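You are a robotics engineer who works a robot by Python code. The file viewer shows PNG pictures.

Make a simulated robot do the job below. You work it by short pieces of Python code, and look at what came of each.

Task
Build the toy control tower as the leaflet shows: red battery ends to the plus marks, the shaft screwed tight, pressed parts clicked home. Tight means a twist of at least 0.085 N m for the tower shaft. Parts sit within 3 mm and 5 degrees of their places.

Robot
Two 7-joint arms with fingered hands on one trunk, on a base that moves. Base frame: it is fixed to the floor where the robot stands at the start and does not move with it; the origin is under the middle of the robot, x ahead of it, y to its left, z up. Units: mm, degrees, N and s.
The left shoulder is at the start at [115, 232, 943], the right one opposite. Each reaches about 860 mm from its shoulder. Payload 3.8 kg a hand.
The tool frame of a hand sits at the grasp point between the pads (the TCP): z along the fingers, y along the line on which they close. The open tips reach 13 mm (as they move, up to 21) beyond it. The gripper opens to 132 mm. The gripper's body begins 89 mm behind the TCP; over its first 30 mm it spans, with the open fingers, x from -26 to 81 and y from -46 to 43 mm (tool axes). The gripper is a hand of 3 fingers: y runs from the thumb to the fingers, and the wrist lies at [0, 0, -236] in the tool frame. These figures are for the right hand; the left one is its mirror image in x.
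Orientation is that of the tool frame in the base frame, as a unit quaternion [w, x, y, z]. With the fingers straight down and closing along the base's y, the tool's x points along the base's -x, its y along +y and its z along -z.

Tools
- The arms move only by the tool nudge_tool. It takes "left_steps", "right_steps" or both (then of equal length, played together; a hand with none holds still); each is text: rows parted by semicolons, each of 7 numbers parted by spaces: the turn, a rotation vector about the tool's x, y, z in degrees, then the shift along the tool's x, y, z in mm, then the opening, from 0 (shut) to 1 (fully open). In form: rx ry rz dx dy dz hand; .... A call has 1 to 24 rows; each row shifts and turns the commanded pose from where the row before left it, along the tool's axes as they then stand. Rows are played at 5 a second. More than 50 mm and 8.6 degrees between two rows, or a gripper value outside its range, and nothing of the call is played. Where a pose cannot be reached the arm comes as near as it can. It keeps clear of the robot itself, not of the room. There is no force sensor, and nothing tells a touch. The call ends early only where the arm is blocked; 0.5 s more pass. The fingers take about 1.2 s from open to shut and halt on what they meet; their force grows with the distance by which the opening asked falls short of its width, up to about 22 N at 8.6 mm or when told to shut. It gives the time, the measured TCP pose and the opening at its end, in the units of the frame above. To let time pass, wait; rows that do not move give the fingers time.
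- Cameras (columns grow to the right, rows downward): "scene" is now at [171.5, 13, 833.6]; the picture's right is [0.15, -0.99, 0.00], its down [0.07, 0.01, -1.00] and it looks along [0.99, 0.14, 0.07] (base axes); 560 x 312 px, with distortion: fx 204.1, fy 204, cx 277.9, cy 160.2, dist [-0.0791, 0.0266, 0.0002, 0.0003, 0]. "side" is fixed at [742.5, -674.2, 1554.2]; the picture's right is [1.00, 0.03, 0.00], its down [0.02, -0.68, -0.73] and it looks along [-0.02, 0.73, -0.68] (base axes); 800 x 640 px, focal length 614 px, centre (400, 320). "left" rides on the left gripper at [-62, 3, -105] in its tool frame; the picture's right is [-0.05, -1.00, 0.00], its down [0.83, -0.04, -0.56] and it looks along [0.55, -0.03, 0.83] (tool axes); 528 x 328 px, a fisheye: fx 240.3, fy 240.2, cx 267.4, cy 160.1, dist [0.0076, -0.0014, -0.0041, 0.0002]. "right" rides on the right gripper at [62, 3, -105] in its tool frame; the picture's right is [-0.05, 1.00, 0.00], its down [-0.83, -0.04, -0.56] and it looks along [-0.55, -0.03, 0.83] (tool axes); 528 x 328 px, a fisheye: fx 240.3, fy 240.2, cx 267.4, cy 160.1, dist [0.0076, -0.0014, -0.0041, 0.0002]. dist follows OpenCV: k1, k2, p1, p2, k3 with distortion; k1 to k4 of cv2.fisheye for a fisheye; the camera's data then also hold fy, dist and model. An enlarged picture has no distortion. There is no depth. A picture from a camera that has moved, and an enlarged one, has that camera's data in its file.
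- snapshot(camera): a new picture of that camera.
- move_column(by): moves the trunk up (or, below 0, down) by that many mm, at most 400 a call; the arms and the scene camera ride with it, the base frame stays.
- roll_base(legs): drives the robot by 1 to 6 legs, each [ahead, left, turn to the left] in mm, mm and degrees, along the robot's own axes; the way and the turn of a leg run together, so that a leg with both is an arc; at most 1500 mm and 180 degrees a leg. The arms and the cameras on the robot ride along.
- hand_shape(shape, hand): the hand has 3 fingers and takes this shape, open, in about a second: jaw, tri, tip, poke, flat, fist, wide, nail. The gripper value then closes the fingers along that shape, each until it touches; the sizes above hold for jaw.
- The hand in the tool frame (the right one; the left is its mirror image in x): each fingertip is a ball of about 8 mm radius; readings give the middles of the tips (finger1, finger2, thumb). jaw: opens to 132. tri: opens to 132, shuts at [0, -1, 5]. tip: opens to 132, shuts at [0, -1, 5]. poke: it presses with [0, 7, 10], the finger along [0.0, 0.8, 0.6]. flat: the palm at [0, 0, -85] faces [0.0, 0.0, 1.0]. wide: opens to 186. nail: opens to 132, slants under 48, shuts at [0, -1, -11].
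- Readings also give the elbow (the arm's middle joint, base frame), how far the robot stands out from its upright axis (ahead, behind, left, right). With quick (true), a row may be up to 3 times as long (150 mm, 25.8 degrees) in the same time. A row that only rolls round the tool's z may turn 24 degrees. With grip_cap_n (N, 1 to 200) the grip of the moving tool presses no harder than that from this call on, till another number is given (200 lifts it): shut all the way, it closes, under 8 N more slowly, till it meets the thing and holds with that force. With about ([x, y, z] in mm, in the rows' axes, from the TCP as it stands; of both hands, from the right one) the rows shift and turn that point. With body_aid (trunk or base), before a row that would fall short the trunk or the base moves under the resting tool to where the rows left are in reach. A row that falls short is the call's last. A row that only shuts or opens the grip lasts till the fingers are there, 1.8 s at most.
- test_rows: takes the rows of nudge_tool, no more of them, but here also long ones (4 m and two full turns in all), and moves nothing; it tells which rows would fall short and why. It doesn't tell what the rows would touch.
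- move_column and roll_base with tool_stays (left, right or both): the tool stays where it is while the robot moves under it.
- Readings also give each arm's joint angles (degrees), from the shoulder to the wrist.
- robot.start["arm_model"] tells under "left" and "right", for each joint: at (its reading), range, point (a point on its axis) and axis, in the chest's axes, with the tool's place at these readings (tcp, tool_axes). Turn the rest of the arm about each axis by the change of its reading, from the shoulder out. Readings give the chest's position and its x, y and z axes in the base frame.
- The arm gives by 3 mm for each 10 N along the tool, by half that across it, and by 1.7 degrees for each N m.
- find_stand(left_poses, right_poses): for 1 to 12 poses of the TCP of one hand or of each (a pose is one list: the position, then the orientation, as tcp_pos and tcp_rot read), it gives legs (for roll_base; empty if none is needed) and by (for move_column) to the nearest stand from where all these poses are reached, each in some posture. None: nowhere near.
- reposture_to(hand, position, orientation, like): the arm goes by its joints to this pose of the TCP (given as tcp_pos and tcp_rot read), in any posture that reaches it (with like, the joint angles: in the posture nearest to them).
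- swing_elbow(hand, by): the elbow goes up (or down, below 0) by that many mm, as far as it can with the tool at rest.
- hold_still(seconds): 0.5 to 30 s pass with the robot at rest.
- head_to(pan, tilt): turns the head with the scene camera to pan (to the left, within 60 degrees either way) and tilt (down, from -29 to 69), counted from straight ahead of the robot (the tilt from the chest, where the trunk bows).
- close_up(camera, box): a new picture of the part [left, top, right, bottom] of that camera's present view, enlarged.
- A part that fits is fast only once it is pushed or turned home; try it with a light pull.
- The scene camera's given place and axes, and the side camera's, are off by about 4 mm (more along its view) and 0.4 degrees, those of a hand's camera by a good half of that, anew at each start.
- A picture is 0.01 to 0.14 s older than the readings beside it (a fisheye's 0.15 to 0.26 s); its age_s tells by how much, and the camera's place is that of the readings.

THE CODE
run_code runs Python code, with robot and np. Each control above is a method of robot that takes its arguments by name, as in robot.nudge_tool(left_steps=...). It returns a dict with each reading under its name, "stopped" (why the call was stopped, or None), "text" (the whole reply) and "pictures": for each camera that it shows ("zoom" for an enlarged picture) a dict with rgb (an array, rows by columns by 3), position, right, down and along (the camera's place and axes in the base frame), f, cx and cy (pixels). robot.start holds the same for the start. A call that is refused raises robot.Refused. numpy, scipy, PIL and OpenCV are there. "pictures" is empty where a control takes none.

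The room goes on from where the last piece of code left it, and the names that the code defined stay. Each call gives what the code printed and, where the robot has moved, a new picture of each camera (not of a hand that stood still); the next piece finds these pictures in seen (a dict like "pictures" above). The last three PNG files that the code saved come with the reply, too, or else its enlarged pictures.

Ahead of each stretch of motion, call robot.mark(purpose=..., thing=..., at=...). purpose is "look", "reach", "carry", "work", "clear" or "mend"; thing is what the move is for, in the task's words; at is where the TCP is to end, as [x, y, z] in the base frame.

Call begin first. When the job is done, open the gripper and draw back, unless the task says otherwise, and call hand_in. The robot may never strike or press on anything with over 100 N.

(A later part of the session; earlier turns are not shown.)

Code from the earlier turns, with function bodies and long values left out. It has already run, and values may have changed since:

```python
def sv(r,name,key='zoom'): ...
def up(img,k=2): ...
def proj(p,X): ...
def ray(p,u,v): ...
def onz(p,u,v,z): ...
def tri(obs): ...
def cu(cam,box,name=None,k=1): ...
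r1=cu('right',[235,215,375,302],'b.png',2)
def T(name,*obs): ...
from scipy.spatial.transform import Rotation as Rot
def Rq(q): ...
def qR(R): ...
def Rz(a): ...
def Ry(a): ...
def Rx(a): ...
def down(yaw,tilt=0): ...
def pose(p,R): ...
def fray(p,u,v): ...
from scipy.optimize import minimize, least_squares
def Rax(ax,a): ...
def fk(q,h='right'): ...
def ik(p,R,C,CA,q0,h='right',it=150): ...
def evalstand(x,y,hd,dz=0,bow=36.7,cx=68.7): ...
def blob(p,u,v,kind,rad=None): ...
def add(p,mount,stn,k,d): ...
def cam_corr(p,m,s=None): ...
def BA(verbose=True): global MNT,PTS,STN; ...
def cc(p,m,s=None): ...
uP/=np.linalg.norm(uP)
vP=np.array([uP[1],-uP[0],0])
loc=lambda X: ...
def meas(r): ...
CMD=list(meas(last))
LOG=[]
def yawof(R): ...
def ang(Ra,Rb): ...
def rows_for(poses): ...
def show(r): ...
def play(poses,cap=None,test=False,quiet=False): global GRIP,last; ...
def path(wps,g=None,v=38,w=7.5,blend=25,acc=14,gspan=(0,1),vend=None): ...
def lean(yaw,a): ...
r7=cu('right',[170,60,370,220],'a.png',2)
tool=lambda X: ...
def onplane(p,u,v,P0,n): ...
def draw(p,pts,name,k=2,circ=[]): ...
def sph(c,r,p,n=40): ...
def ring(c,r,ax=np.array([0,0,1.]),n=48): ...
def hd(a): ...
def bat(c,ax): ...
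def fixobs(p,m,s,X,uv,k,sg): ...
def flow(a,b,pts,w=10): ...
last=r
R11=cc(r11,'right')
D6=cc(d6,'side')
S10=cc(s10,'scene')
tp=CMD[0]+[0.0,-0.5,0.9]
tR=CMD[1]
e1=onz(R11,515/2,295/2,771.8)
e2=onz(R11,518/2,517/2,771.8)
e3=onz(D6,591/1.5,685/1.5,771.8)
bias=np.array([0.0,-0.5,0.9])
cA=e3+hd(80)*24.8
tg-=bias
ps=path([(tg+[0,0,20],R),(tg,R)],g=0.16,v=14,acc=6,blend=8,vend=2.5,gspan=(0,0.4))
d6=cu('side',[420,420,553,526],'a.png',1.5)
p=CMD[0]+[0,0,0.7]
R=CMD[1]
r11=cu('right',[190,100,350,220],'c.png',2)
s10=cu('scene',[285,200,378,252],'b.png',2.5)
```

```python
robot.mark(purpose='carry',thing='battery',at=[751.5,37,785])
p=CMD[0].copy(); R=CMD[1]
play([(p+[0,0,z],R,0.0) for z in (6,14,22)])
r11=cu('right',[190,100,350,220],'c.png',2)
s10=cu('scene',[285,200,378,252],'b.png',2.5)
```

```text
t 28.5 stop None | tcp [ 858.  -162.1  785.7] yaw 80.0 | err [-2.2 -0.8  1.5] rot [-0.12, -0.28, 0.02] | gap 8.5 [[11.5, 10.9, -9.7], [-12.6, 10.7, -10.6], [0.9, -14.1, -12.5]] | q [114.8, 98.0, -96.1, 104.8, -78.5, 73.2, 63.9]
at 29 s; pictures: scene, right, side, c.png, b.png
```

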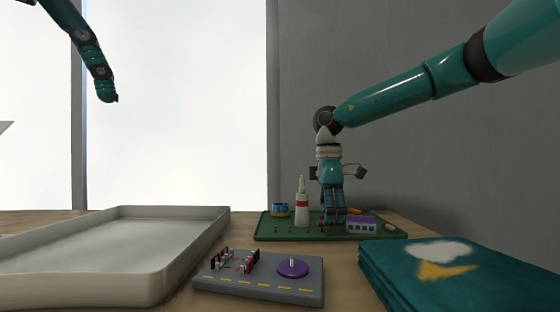

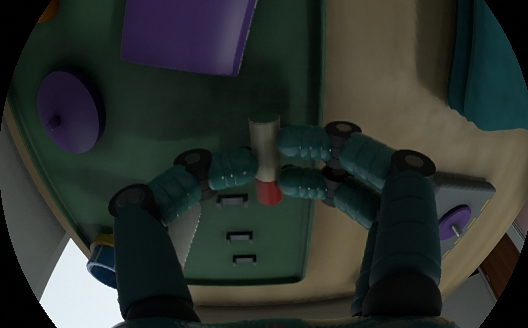

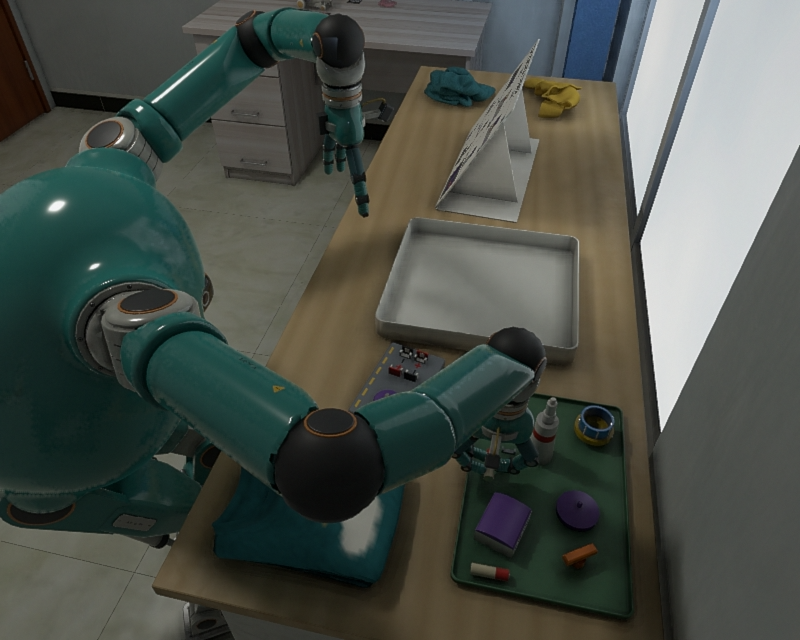

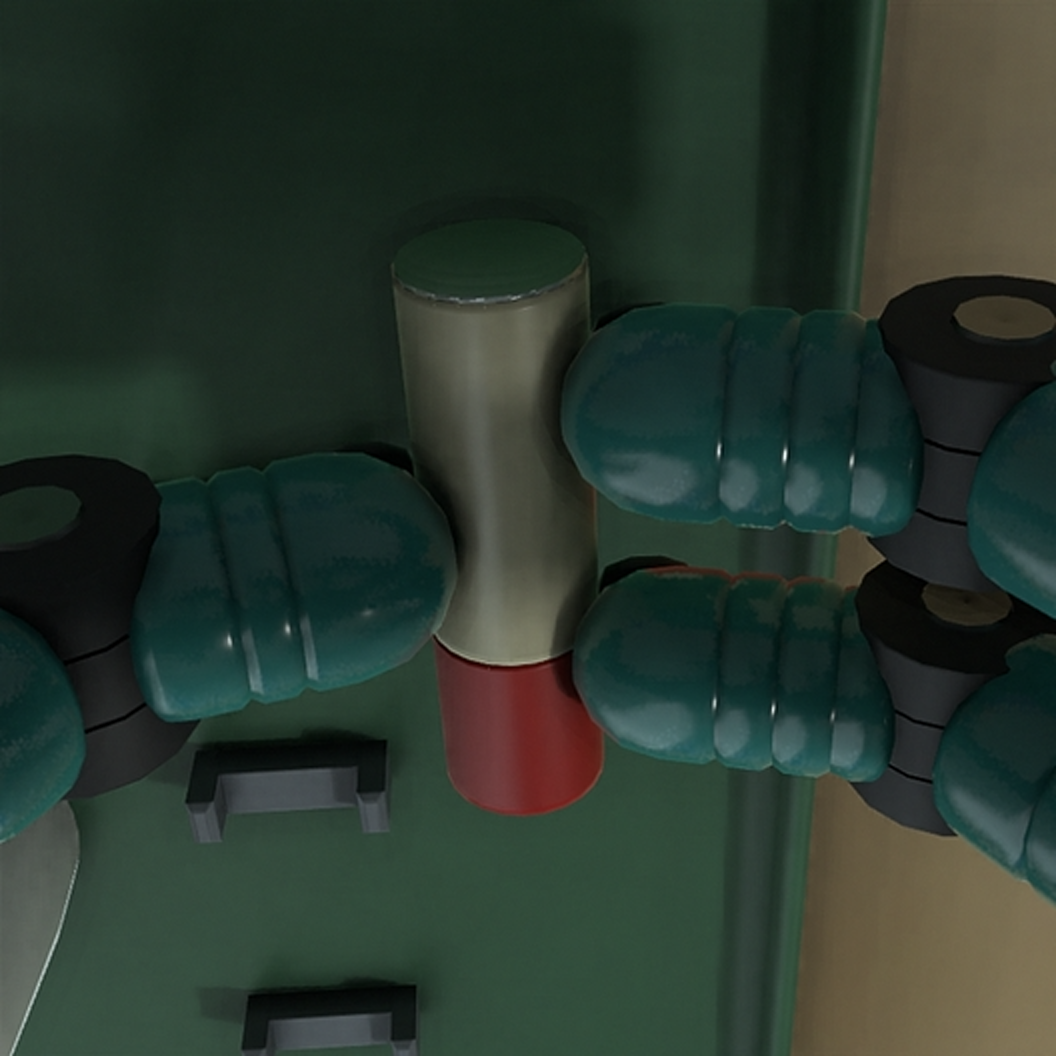

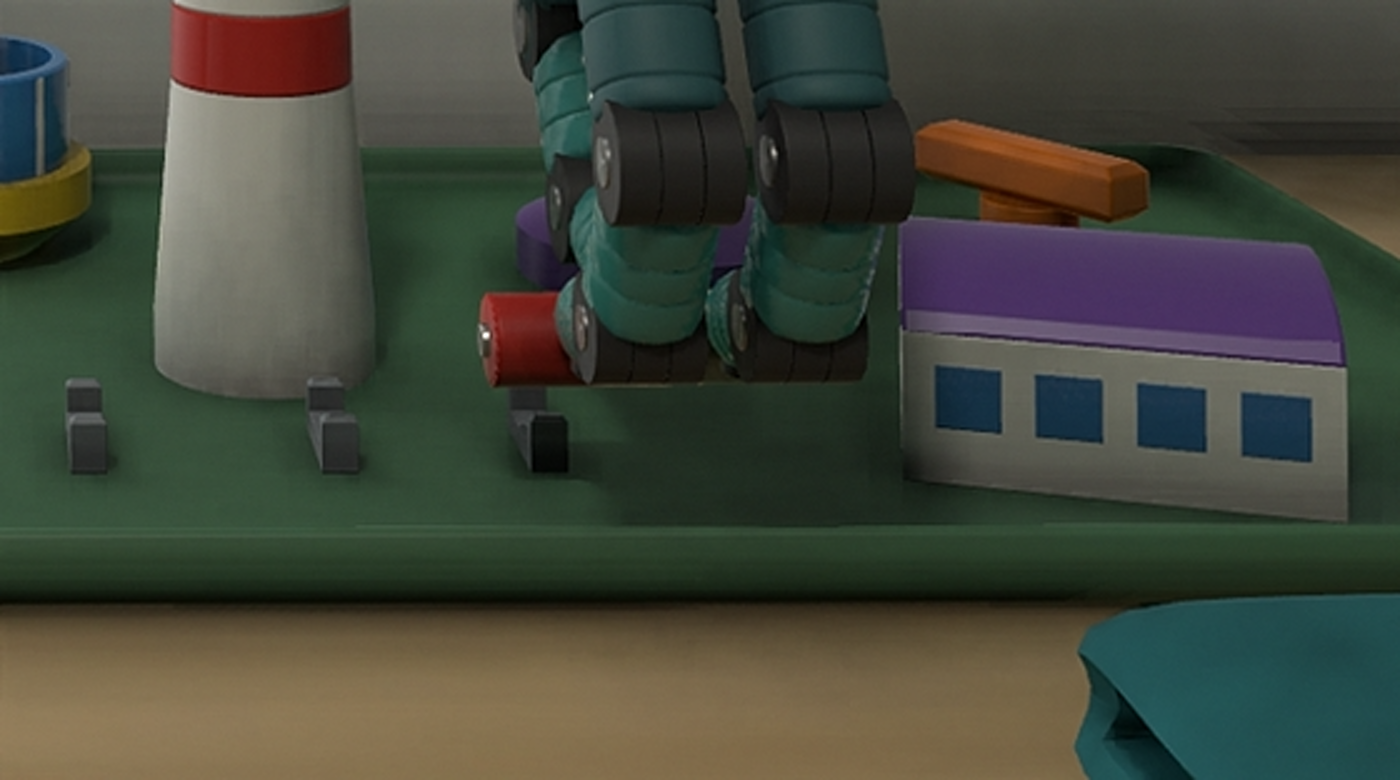

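```python
# hand camera in the tool frame
def axes(p): return np.array([p['right'],p['down'],p['along']]).T
CT_p=np.array([62,3.3,-104.8]); 
ms=[Rq(robot.start['right_tcp_rot']).T@axes(r1),meas(LOG[0])[1].T@axes(r7),meas(last)[1].T@axes(r11)]
CT_A=Rot.from_matrix(np.array(ms)).mean().as_matrix(); print([round(ang(CT_A,m),2) for m in ms])
def ct(p):
    q=dict(p); q.update(position=CT_p,right=CT_A[:,0],down=CT_A[:,1],along=CT_A[:,2]); return cc(q,'right')
Ct=ct(r11)
for z in (-7,-5.5,-4):
    a=onz(Ct,392/2,266/2,z); b=onz(Ct,589/2,256/2,z); c=onz(Ct,448/2,768/2,z); d=onz(Ct,604/2,762/2,z)
    print(z,(a+b)/2,round(np.linalg.norm(a-b),2),(c+d)/2,round(np.linalg.norm(c-d),2))
HC=np.mean([PTS[k] for k in 'FL1 FL2 FR1 FR2 BL1 BL2 BR1 BR2'.split()],0)
SB=HC+vP*14; SF=HC-vP*14; print(SB,SF)
R=down(67.7); bt=np.array([-3.3,-1.8,-5.5])
tg=np.r_[SB[:2],808]-R@bt-np.array([0,-0.5,0.9]); print(tg)
p=CMD[0]
ps=path([(p+[-8,14,24],lean(78,-1.5)),(tg+[10,-18,10],down(69)),(tg,R)],v=32,acc=9,blend=22,vend=5)
print(len(ps)); play(ps,test=True); play(ps)
```

```text
[np.float64(0.12), np.float64(0.16), np.float64(0.14)]
-7 [22.3 -1.8 -7. ] 13.92 [-25.7  -1.7  -7. ] 13.81
-5.5 [21.6 -1.8 -5.5] 14.14 [-27.1  -1.7  -5.5] 14.02
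-4 [21.  -1.9 -4. ] 14.35 [-28.5  -1.7  -4. ] 14.23
[751.6  37.  789.6] [725.7  47.6 789.6]
[748.7  35.1 801.6]
12
every row is in reach
right fingertips at the last pose, as now bent (base frame): [[734.0, 28.0, 813.0], [743.0, 50.0, 813.0], [762.0, 30.0, 814.0]]
t 31.2 stop None | tcp [749.8  33.9 801.7] yaw 68.0 | err [ 1.1 -1.2  0.1] rot [-0.03, -0.16, 0.28] | gap 8.5 [[11.5, 10.9, -9.7], [-12.6, 10.7, -10.6], [0.9, -14.1, -12.5]] | q [124.1, 73.5, -93.9, 118.6, -82.5, 75.0, 116.8]
at 31 s; pictures: scene, right, side
```

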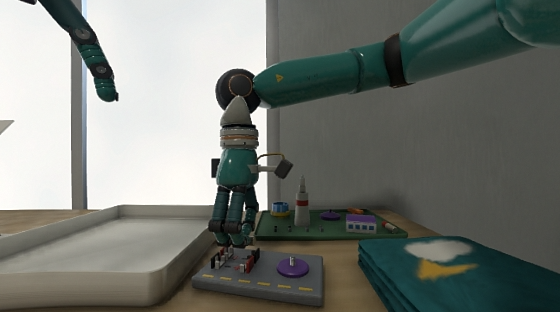

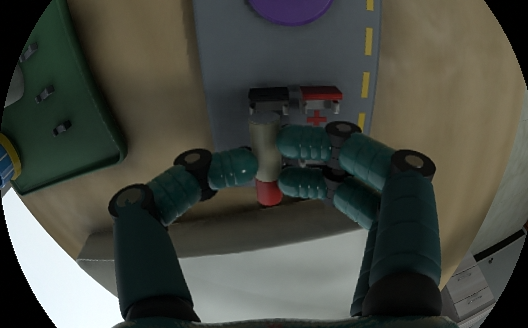

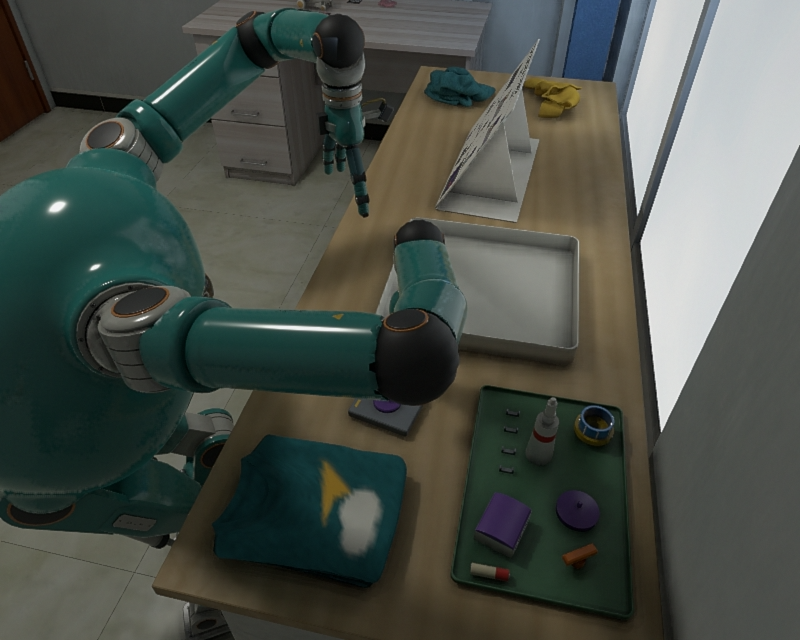

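```python
r12=cu('right',[205,60,385,225],'a.png',2)
s11=cu('scene',[190,228,283,280],'b.png',2.5)
l4=cu('left',[385,30,465,110],'c.png',2)
```

```text
at 31 s; pictures: a.png, b.png, c.png
```

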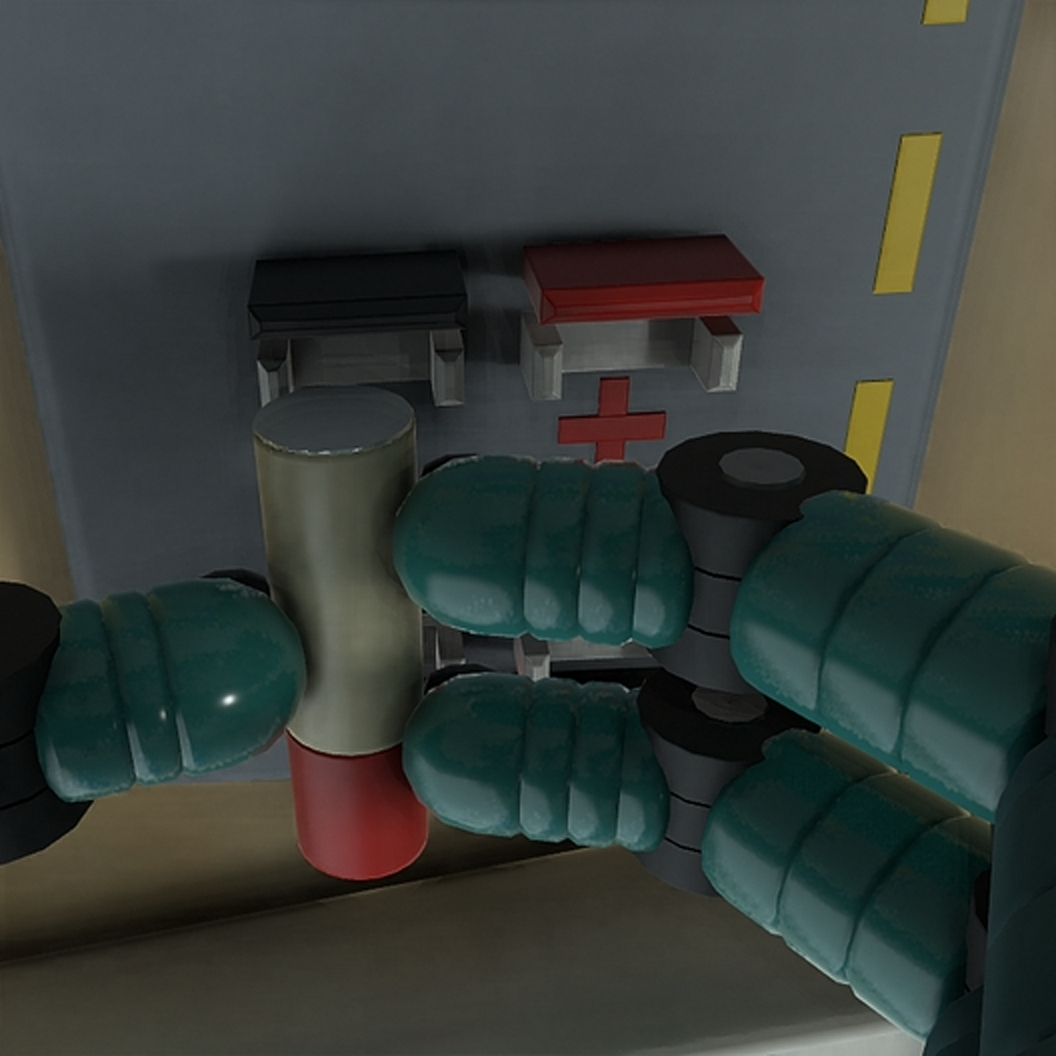

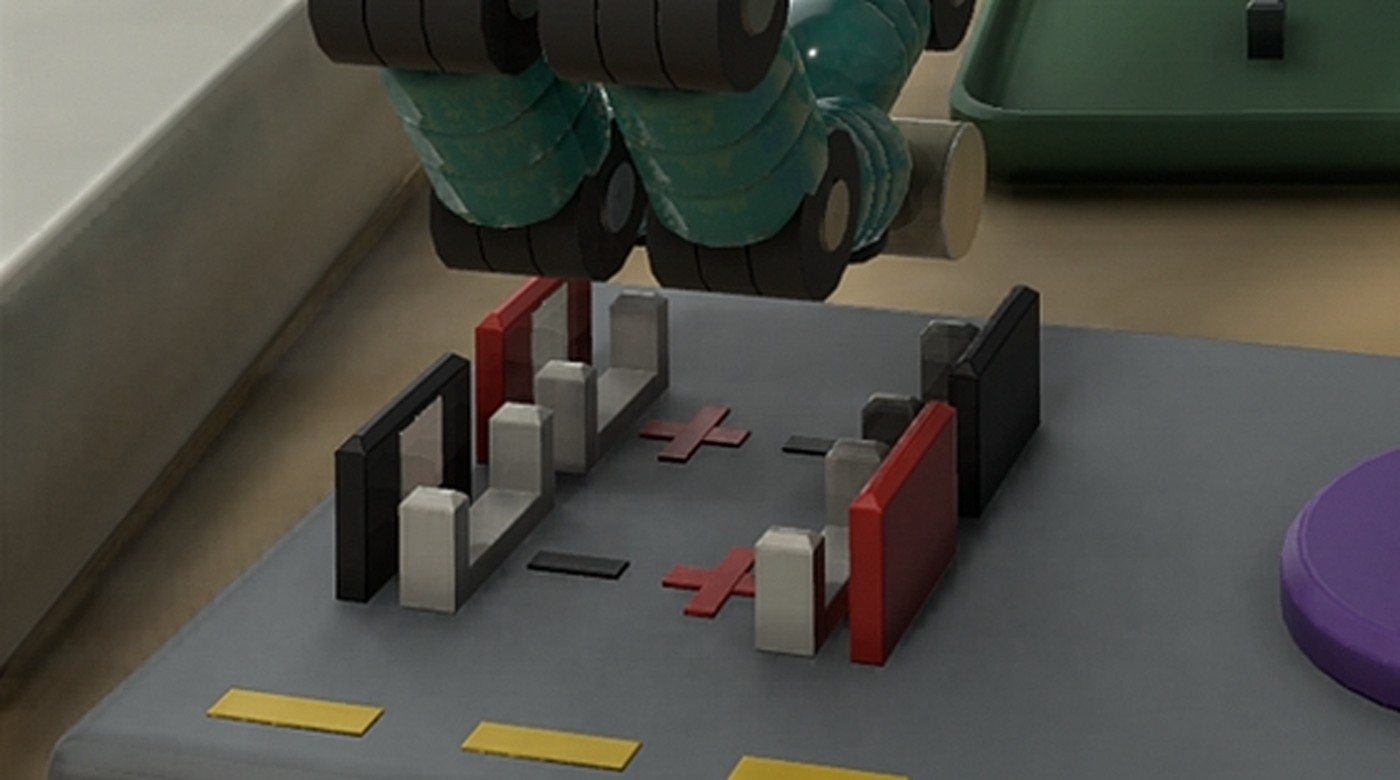

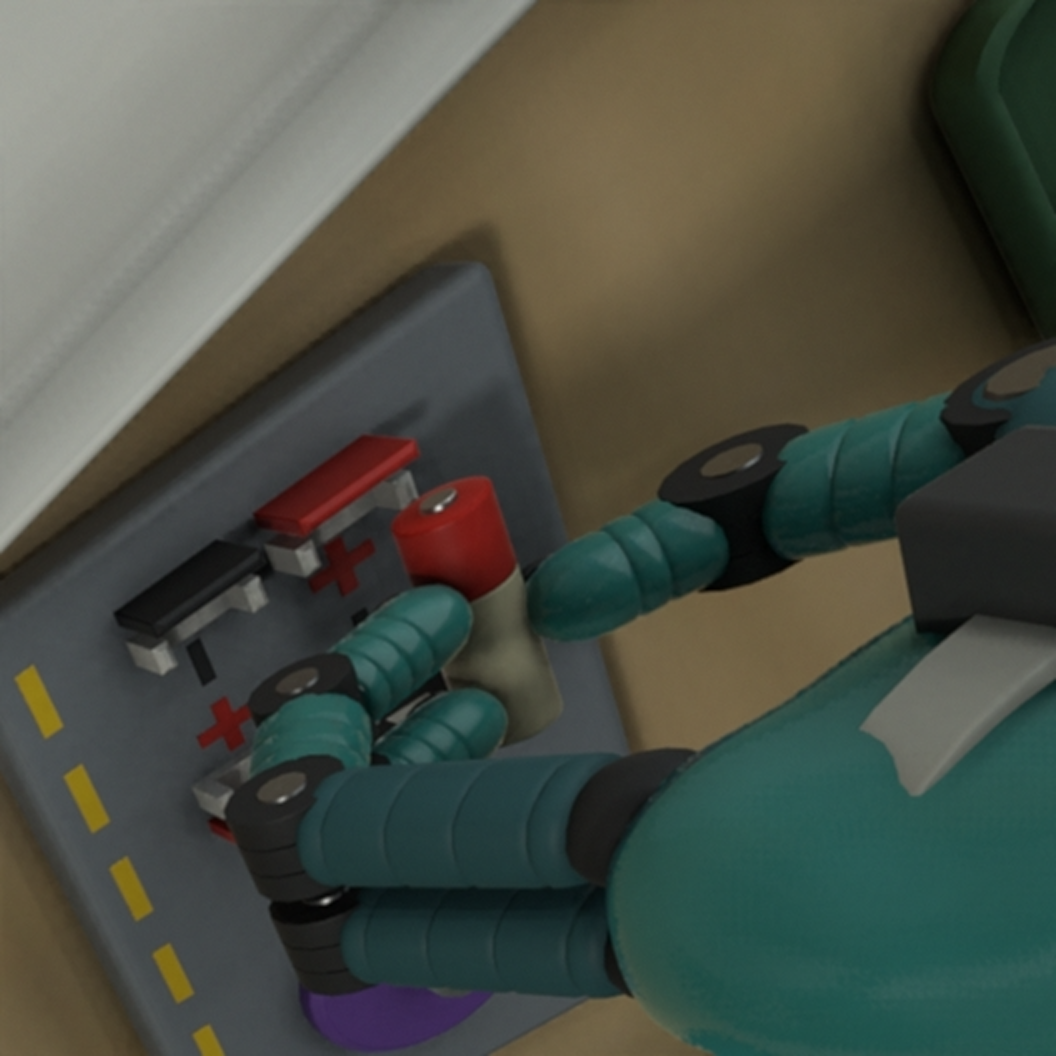

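```python
def reg(p,m,k,d,sp=1.0,sr=0.15,verbose=True):
    q=cc(p,m); X=[];U=[];W=[]
    for n,uv in d.items():
        u,v=uv[0]/k,uv[1]/k; sg=0.9
        if n[0]=='D': u,v=blob(p,u,v,'y'); sg=0.5
        X.append(PTS[n]);U.append((u,v));W.append(sg)
    X=np.array(X);U=np.array(U);W=np.array(W)[:,None]
    def mk(e):
        c,A=cam_corr(q,e); o=dict(q); o.update(position=c,right=A[:,0],down=A[:,1],along=A[:,2]); return o
    s=least_squares(lambda e:np.r_[((proj(mk(e),X)-U)/W).ravel(),e[:3]/sp,e[3:]/sr],np.zeros(6),loss='soft_l1',f_scale=2)
    o=mk(s.x)
    if verbose: print('reg',m,'dpos',o['position']-q['position'],'drot',np.round(s.x[3:],2).tolist(),'maxres',np.abs(proj(o,X)-U).max().round(1))
    return o
HC=np.mean([PTS[k] for k in 'FL1 FL2 FR1 FR2 BL1 BL2 BR1 BR2'.split()],0)
R12=reg(r12,'right',2,dict(D3=(907,213),FR1=(728,362),FR2=(547,371),BR1=(450,376),BR2=(270,385)))
S11=reg(s11,'scene',2.5,dict(D1=(296,712),D2=(552,746),PB=(695,433),MF=(579,564),FL1=(435,491),FL2=(522,405),BL1=(567,364),BL2=(639,292),FR1=(791,533),FR2=(857,442),BR1=(893,397),BR2=(950,323)))
L4=reg(l4,'left',2,dict(D1=(39,701),D2=(86,798),D3=(131,888),D4=(173,973),MF=(201,661),FL1=(165,661),FL2=(255,597),BL1=(305,560),PF=(226,724)))
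Xm=T('minus',(R12,334/2,420/2),(S11,965/2.5,189/2.5)); print(loc(Xm))
Xp=onz(L4,440/2,500/2,Xm[2]); print(loc(Xp)); print(loc(onz(R12,362/2,838/2,Xm[2])))
for n,(P_,uv,k) in dict(blk_in=(R12,(358,332),2),blk_top=(R12,(358,320),2)).items(): print(n,loc(onz(P_,uv[0]/k,uv[1]/k,795)))
print(loc(T('ptop',(R12,452/2,315/2),(S11,967/2.5,363/2.5))))
```

```text
reg right dpos [ 1.5 -0.4  2.7] drot [-0.01, 0.02, -0.15] maxres 0.9
reg scene dpos [ 1.2  0.2 -0.3] drot [-0.13, 0.02, 0.04] maxres 1.1
reg left dpos [-0.1  0.2  0.1] drot [0.02, -0.0, -0.02] maxres 1.4
minus [745.1  14.8 807.7] [0.2 0.2]
[-23.   16.4 807.7]
[ 22.8  18.6 807.7]
[ 27.1  16.1 807.7]
blk_in [-26.  14. 795.]
blk_top [-27.2  13.9 795. ]
ptop [733.   15.3 794.1] [0.2 0.2]
[-27.1   5.  794.1]
at 31 s; pictures: none, as the robot has not moved
```

```python
X=T('plus',(R12,362/2,838/2),(L4,443/2,507/2)); print(loc(X))
wl=lambda u,v,z:np.r_[(HC+uP*u+vP*v)[:2],z]
def bat2(a,b,r=7.15):
    ax=(b-a)/np.linalg.norm(b-a); return ring(a,r,ax)+ring(b,r,ax)+ring(b+ax*1.2,2.5,ax,16)
m=bat2(wl(-23,16.4,807.7),wl(25.3,16.2,809.5))
draw(R12,m,'a.png',2);draw(S11,m,'b.png',2.5);draw(L4,m,'c.png',2)
```

```text
plus [762.6  57.8 811.7] [0.3 0.3]
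[ 23.5  16.3 811.7]
at 31 s; pictures: a.png, b.png, c.png
```

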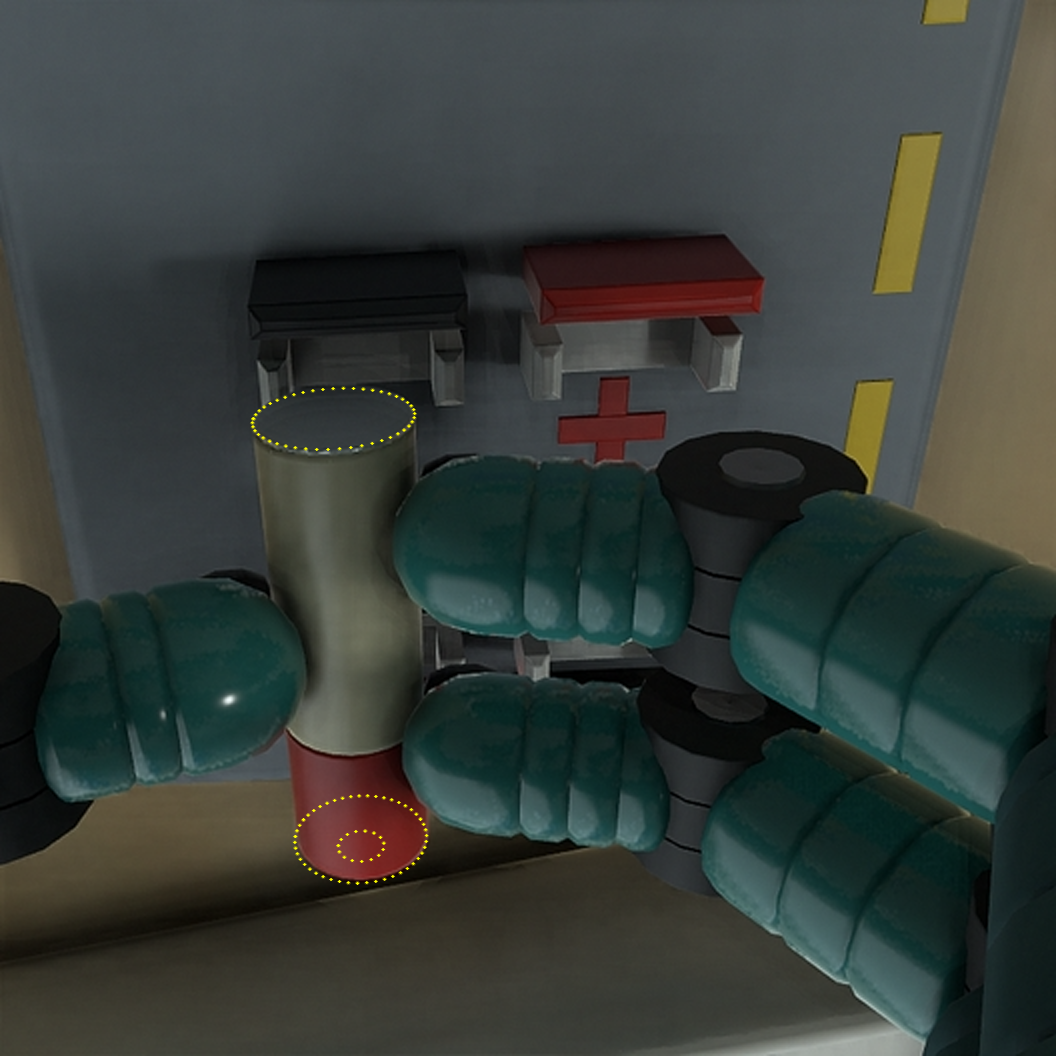

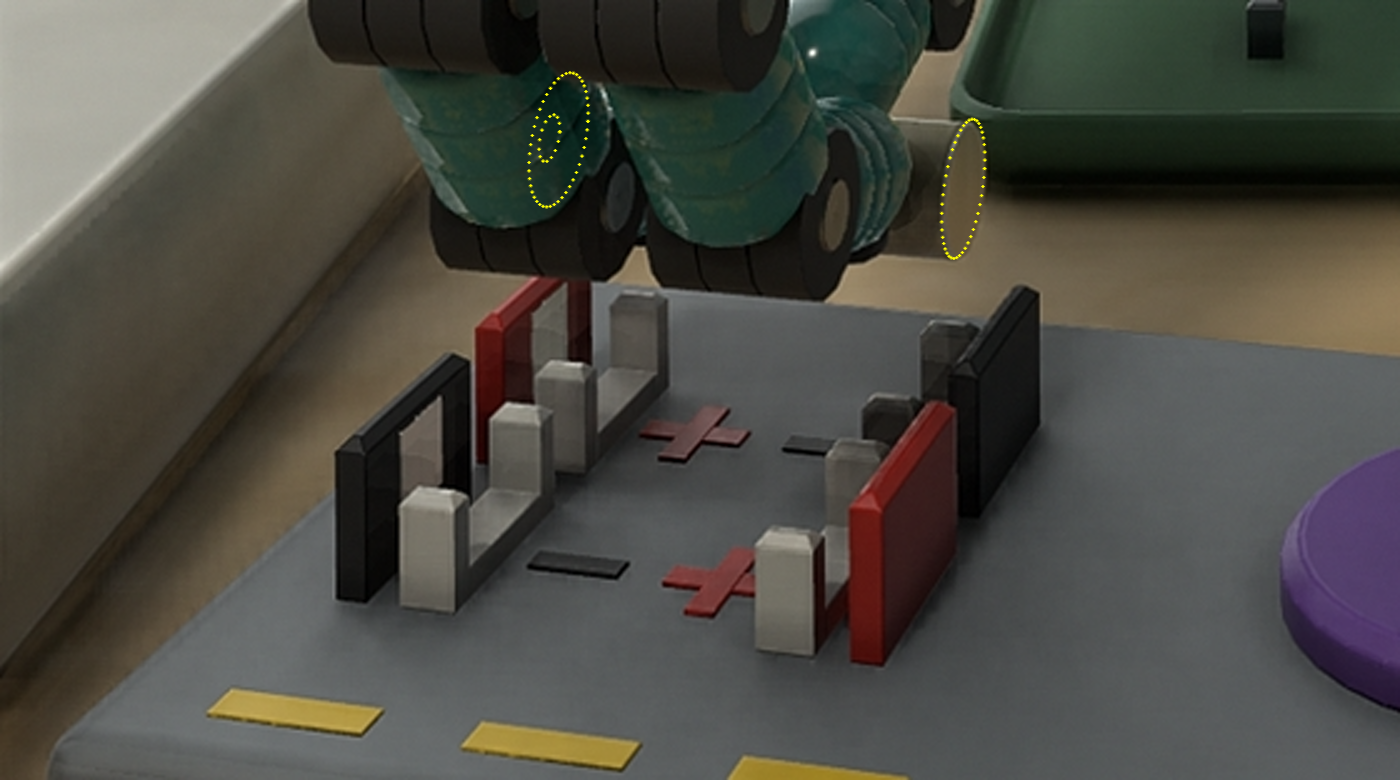

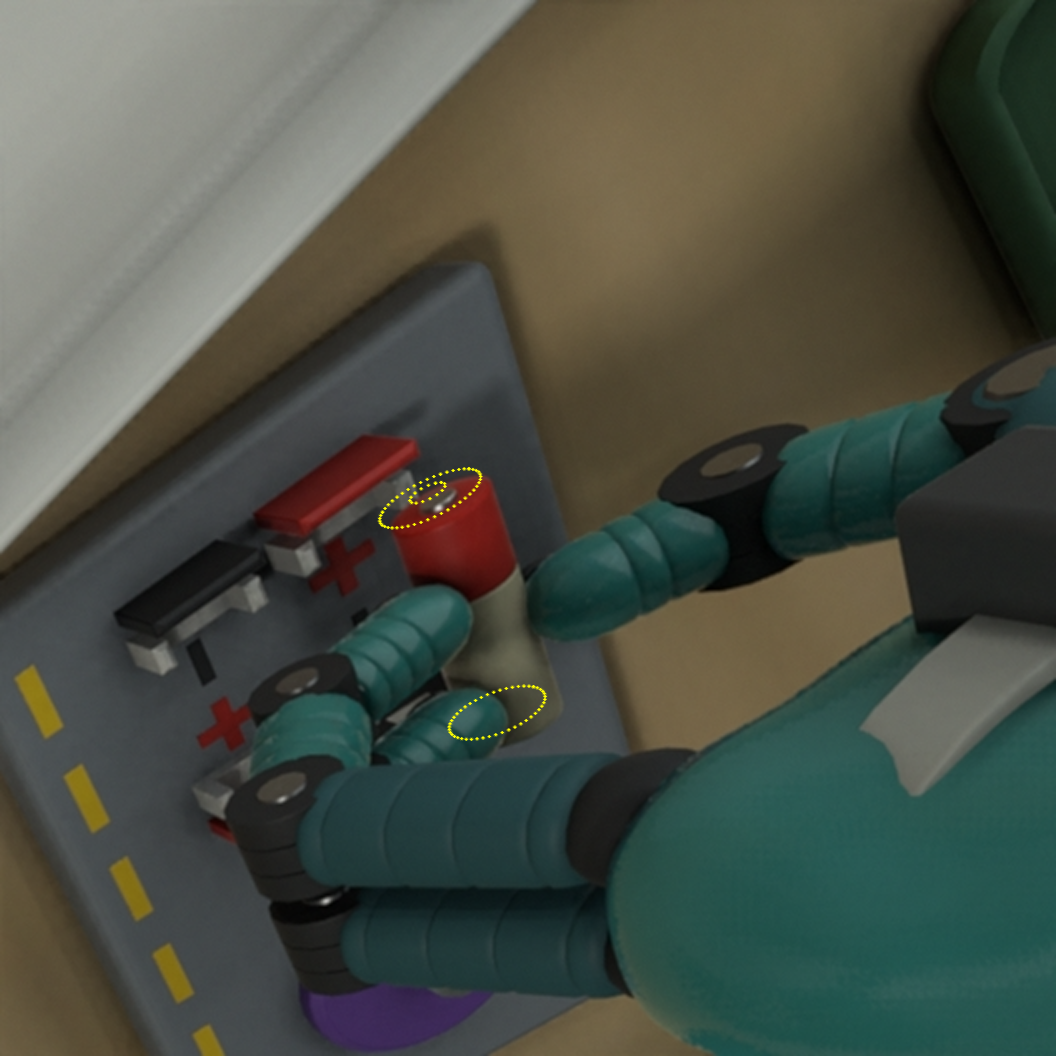

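```python
def settle(t=0.5):
    global last
    last=robot.hold_still(seconds=t); show(last); return last
settle(0.6)
r12=cu('right',[205,60,385,225],'a.png',2)
s11=cu('scene',[190,228,283,280],'b.png',2.5)
l4=cu('left',[385,30,465,110],'c.png',2)
```

```text
t 31.8 stop None | tcp [749.8  33.7 801.8] yaw 68.0 | err [ 1.1 -1.4  0.2] rot [-0.03, -0.16, 0.28] | gap 8.5 [[11.5, 10.9, -9.7], [-12.6, 10.7, -10.6], [0.9, -14.1, -12.5]] | q [124.1, 73.6, -93.9, 118.6, -82.4, 75.0, 116.7]
at 32 s; pictures: scene, side, a.png, b.png, c.png
```

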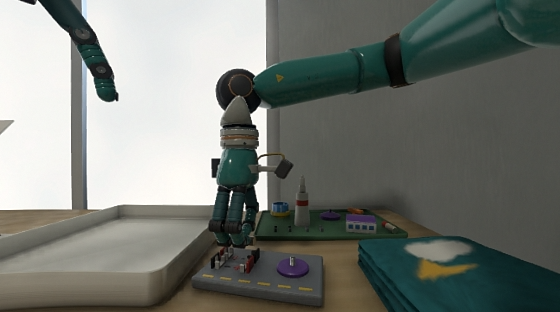

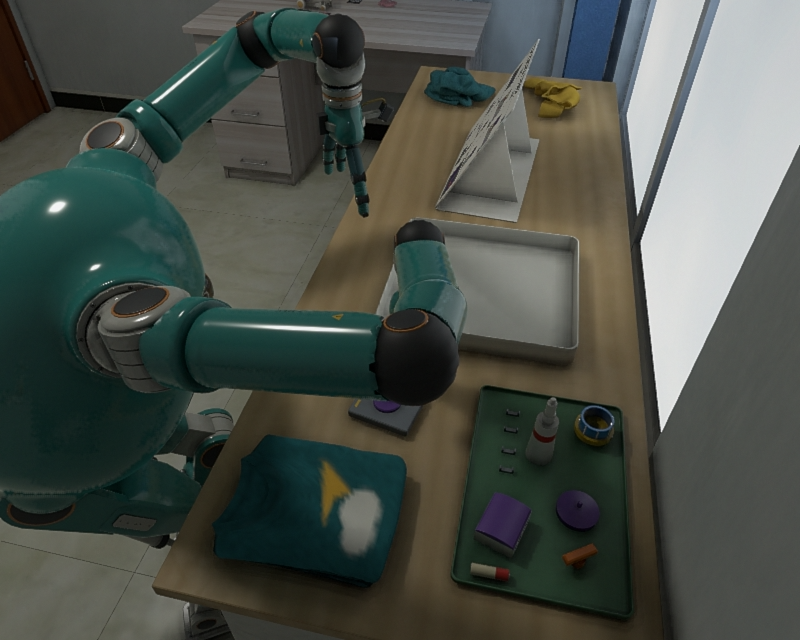

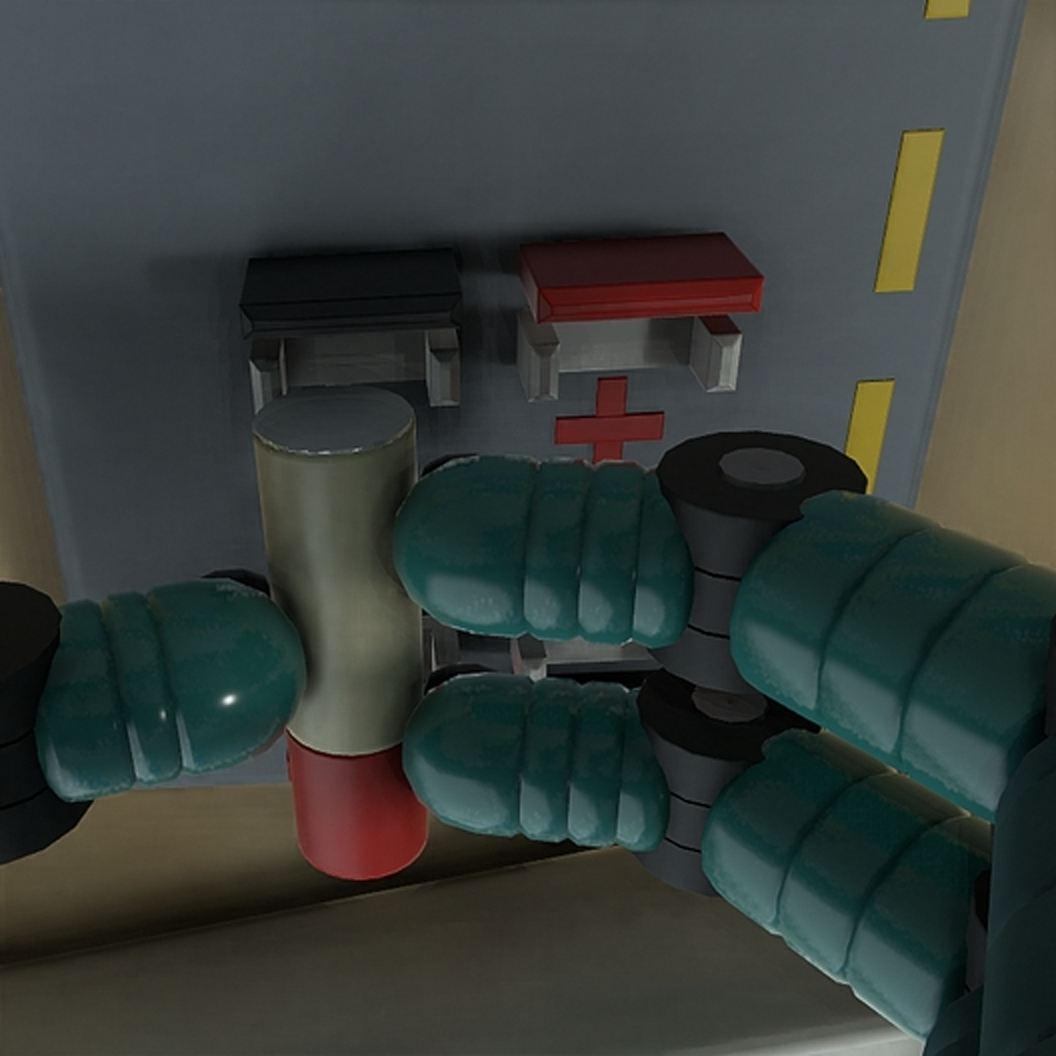

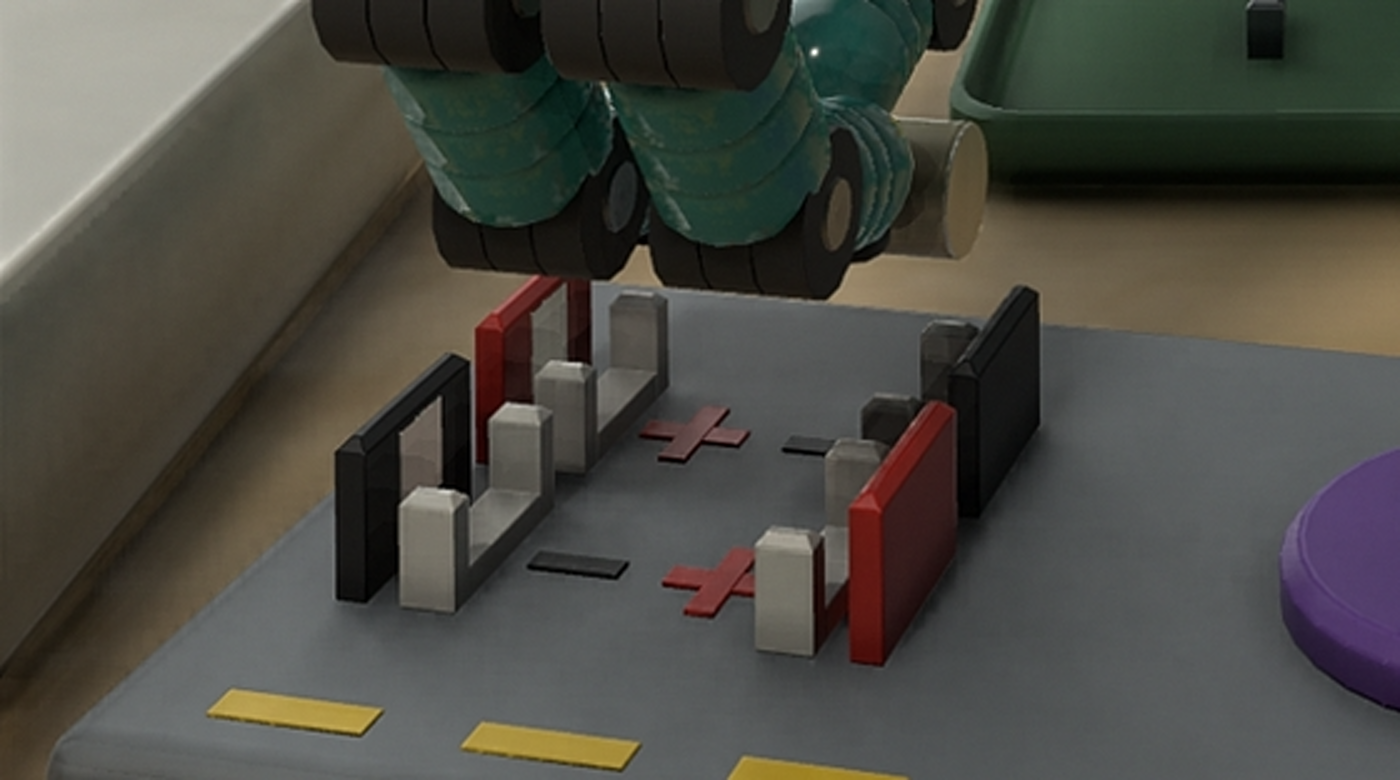

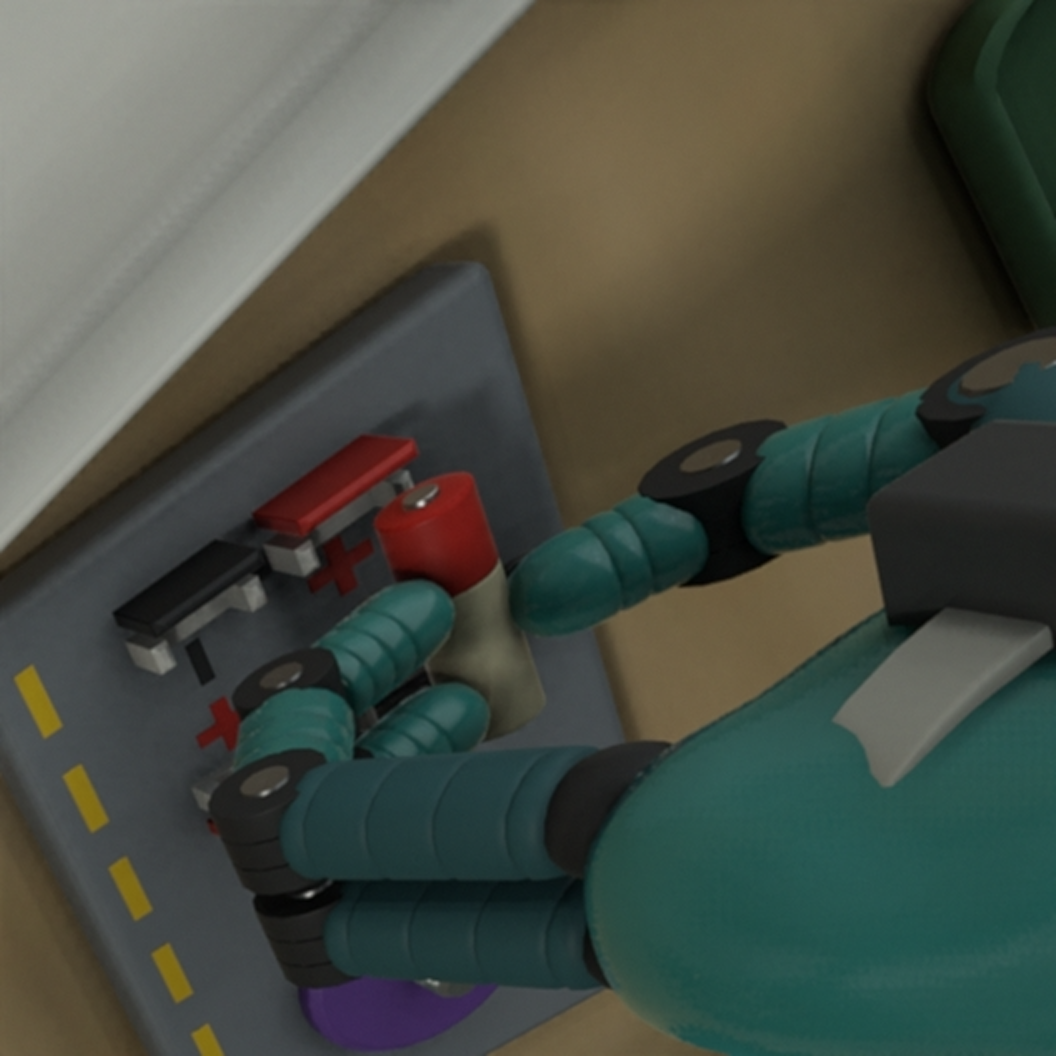

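```python
R12=reg(r12,'right',2,dict(D3=(910,210),FR1=(728,362),FR2=(544,371),BR1=(445,377),BR2=(263,387)))
S11=reg(s11,'scene',2.5,dict(D1=(296,712),D2=(552,746),PB=(695,433),MF=(579,564),FL1=(435,491),FL2=(522,405),BL1=(567,364),BL2=(639,293),FR1=(791,533),FR2=(857,442),BR1=(893,397),BR2=(950,323)))
L4=reg(l4,'left',2,dict(D1=(39,701),D2=(86,798),D3=(131,888),D4=(173,973),MF=(201,661),FL1=(165,661),FL2=(255,597),BL1=(305,560)))
Xm=T('minus',(R12,334/2,420/2),(S11,967/2.5,189/2.5)); print(loc(Xm))
X=T('plus',(R12,362/2,836/2),(L4,424/2,503/2)); print(loc(X)); print(loc(onz(L4,421/2,494/2,X[2])))
```

```text
reg right dpos [1.2 0.6 1. ] drot [-0.03, -0.0, -0.07] maxres 1.0
reg scene dpos [ 1.2  0.1 -0.4] drot [-0.11, 0.01, 0.04] maxres 1.1
reg left dpos [-0.1  0.1  0. ] drot [-0.02, 0.02, -0.06] maxres 1.5
minus [744.5  14.7 808. ] [0.3 0.3]
[-23.3  15.8 808. ]
plus [762.5  59.3 808.9] [0. 0.]
[ 24.8  15.6 808.9]
[ 26.6  15.6 808.9]
at 32 s; pictures: none, as the robot has not moved
```

```python
p=CMD[0].copy(); R=CMD[1]; d=-1.5*uP-1.7*vP
robot.mark(purpose='carry',thing='battery',at=list(p+d+[0,0,-13]))
play([(p+d*0.7+[0,0,-1.5],R,0),(p+d+[0,0,-4.5],R,0),(p+d+[0,0,-8],R,0),(p+d+[0,0,-11],R,0),(p+d+[0,0,-13],R,0)],quiet=True)
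settle()
r12=cu('right',[205,60,385,225],'a.png',2)
s11=cu('scene',[190,228,283,280],'b.png',2.5)
l4=cu('left',[385,30,465,110],'c.png',2)
```

```text
t 33.7 stop None | tcp [747.8  34.2 789.3] yaw 67.4 | err [ 1.2 -0.1  0.7] rot [-0.19, -0.13, -0.29] | gap 7.8 [[11.5, 10.9, -9.7], [-12.6, 10.7, -10.6], [0.9, -14.1, -12.5]] | q [122.7, 72.9, -94.3, 119.1, -84.2, 73.8, 118.3]
at 34 s; pictures: scene, right, side, a.png, b.png, c.png
```

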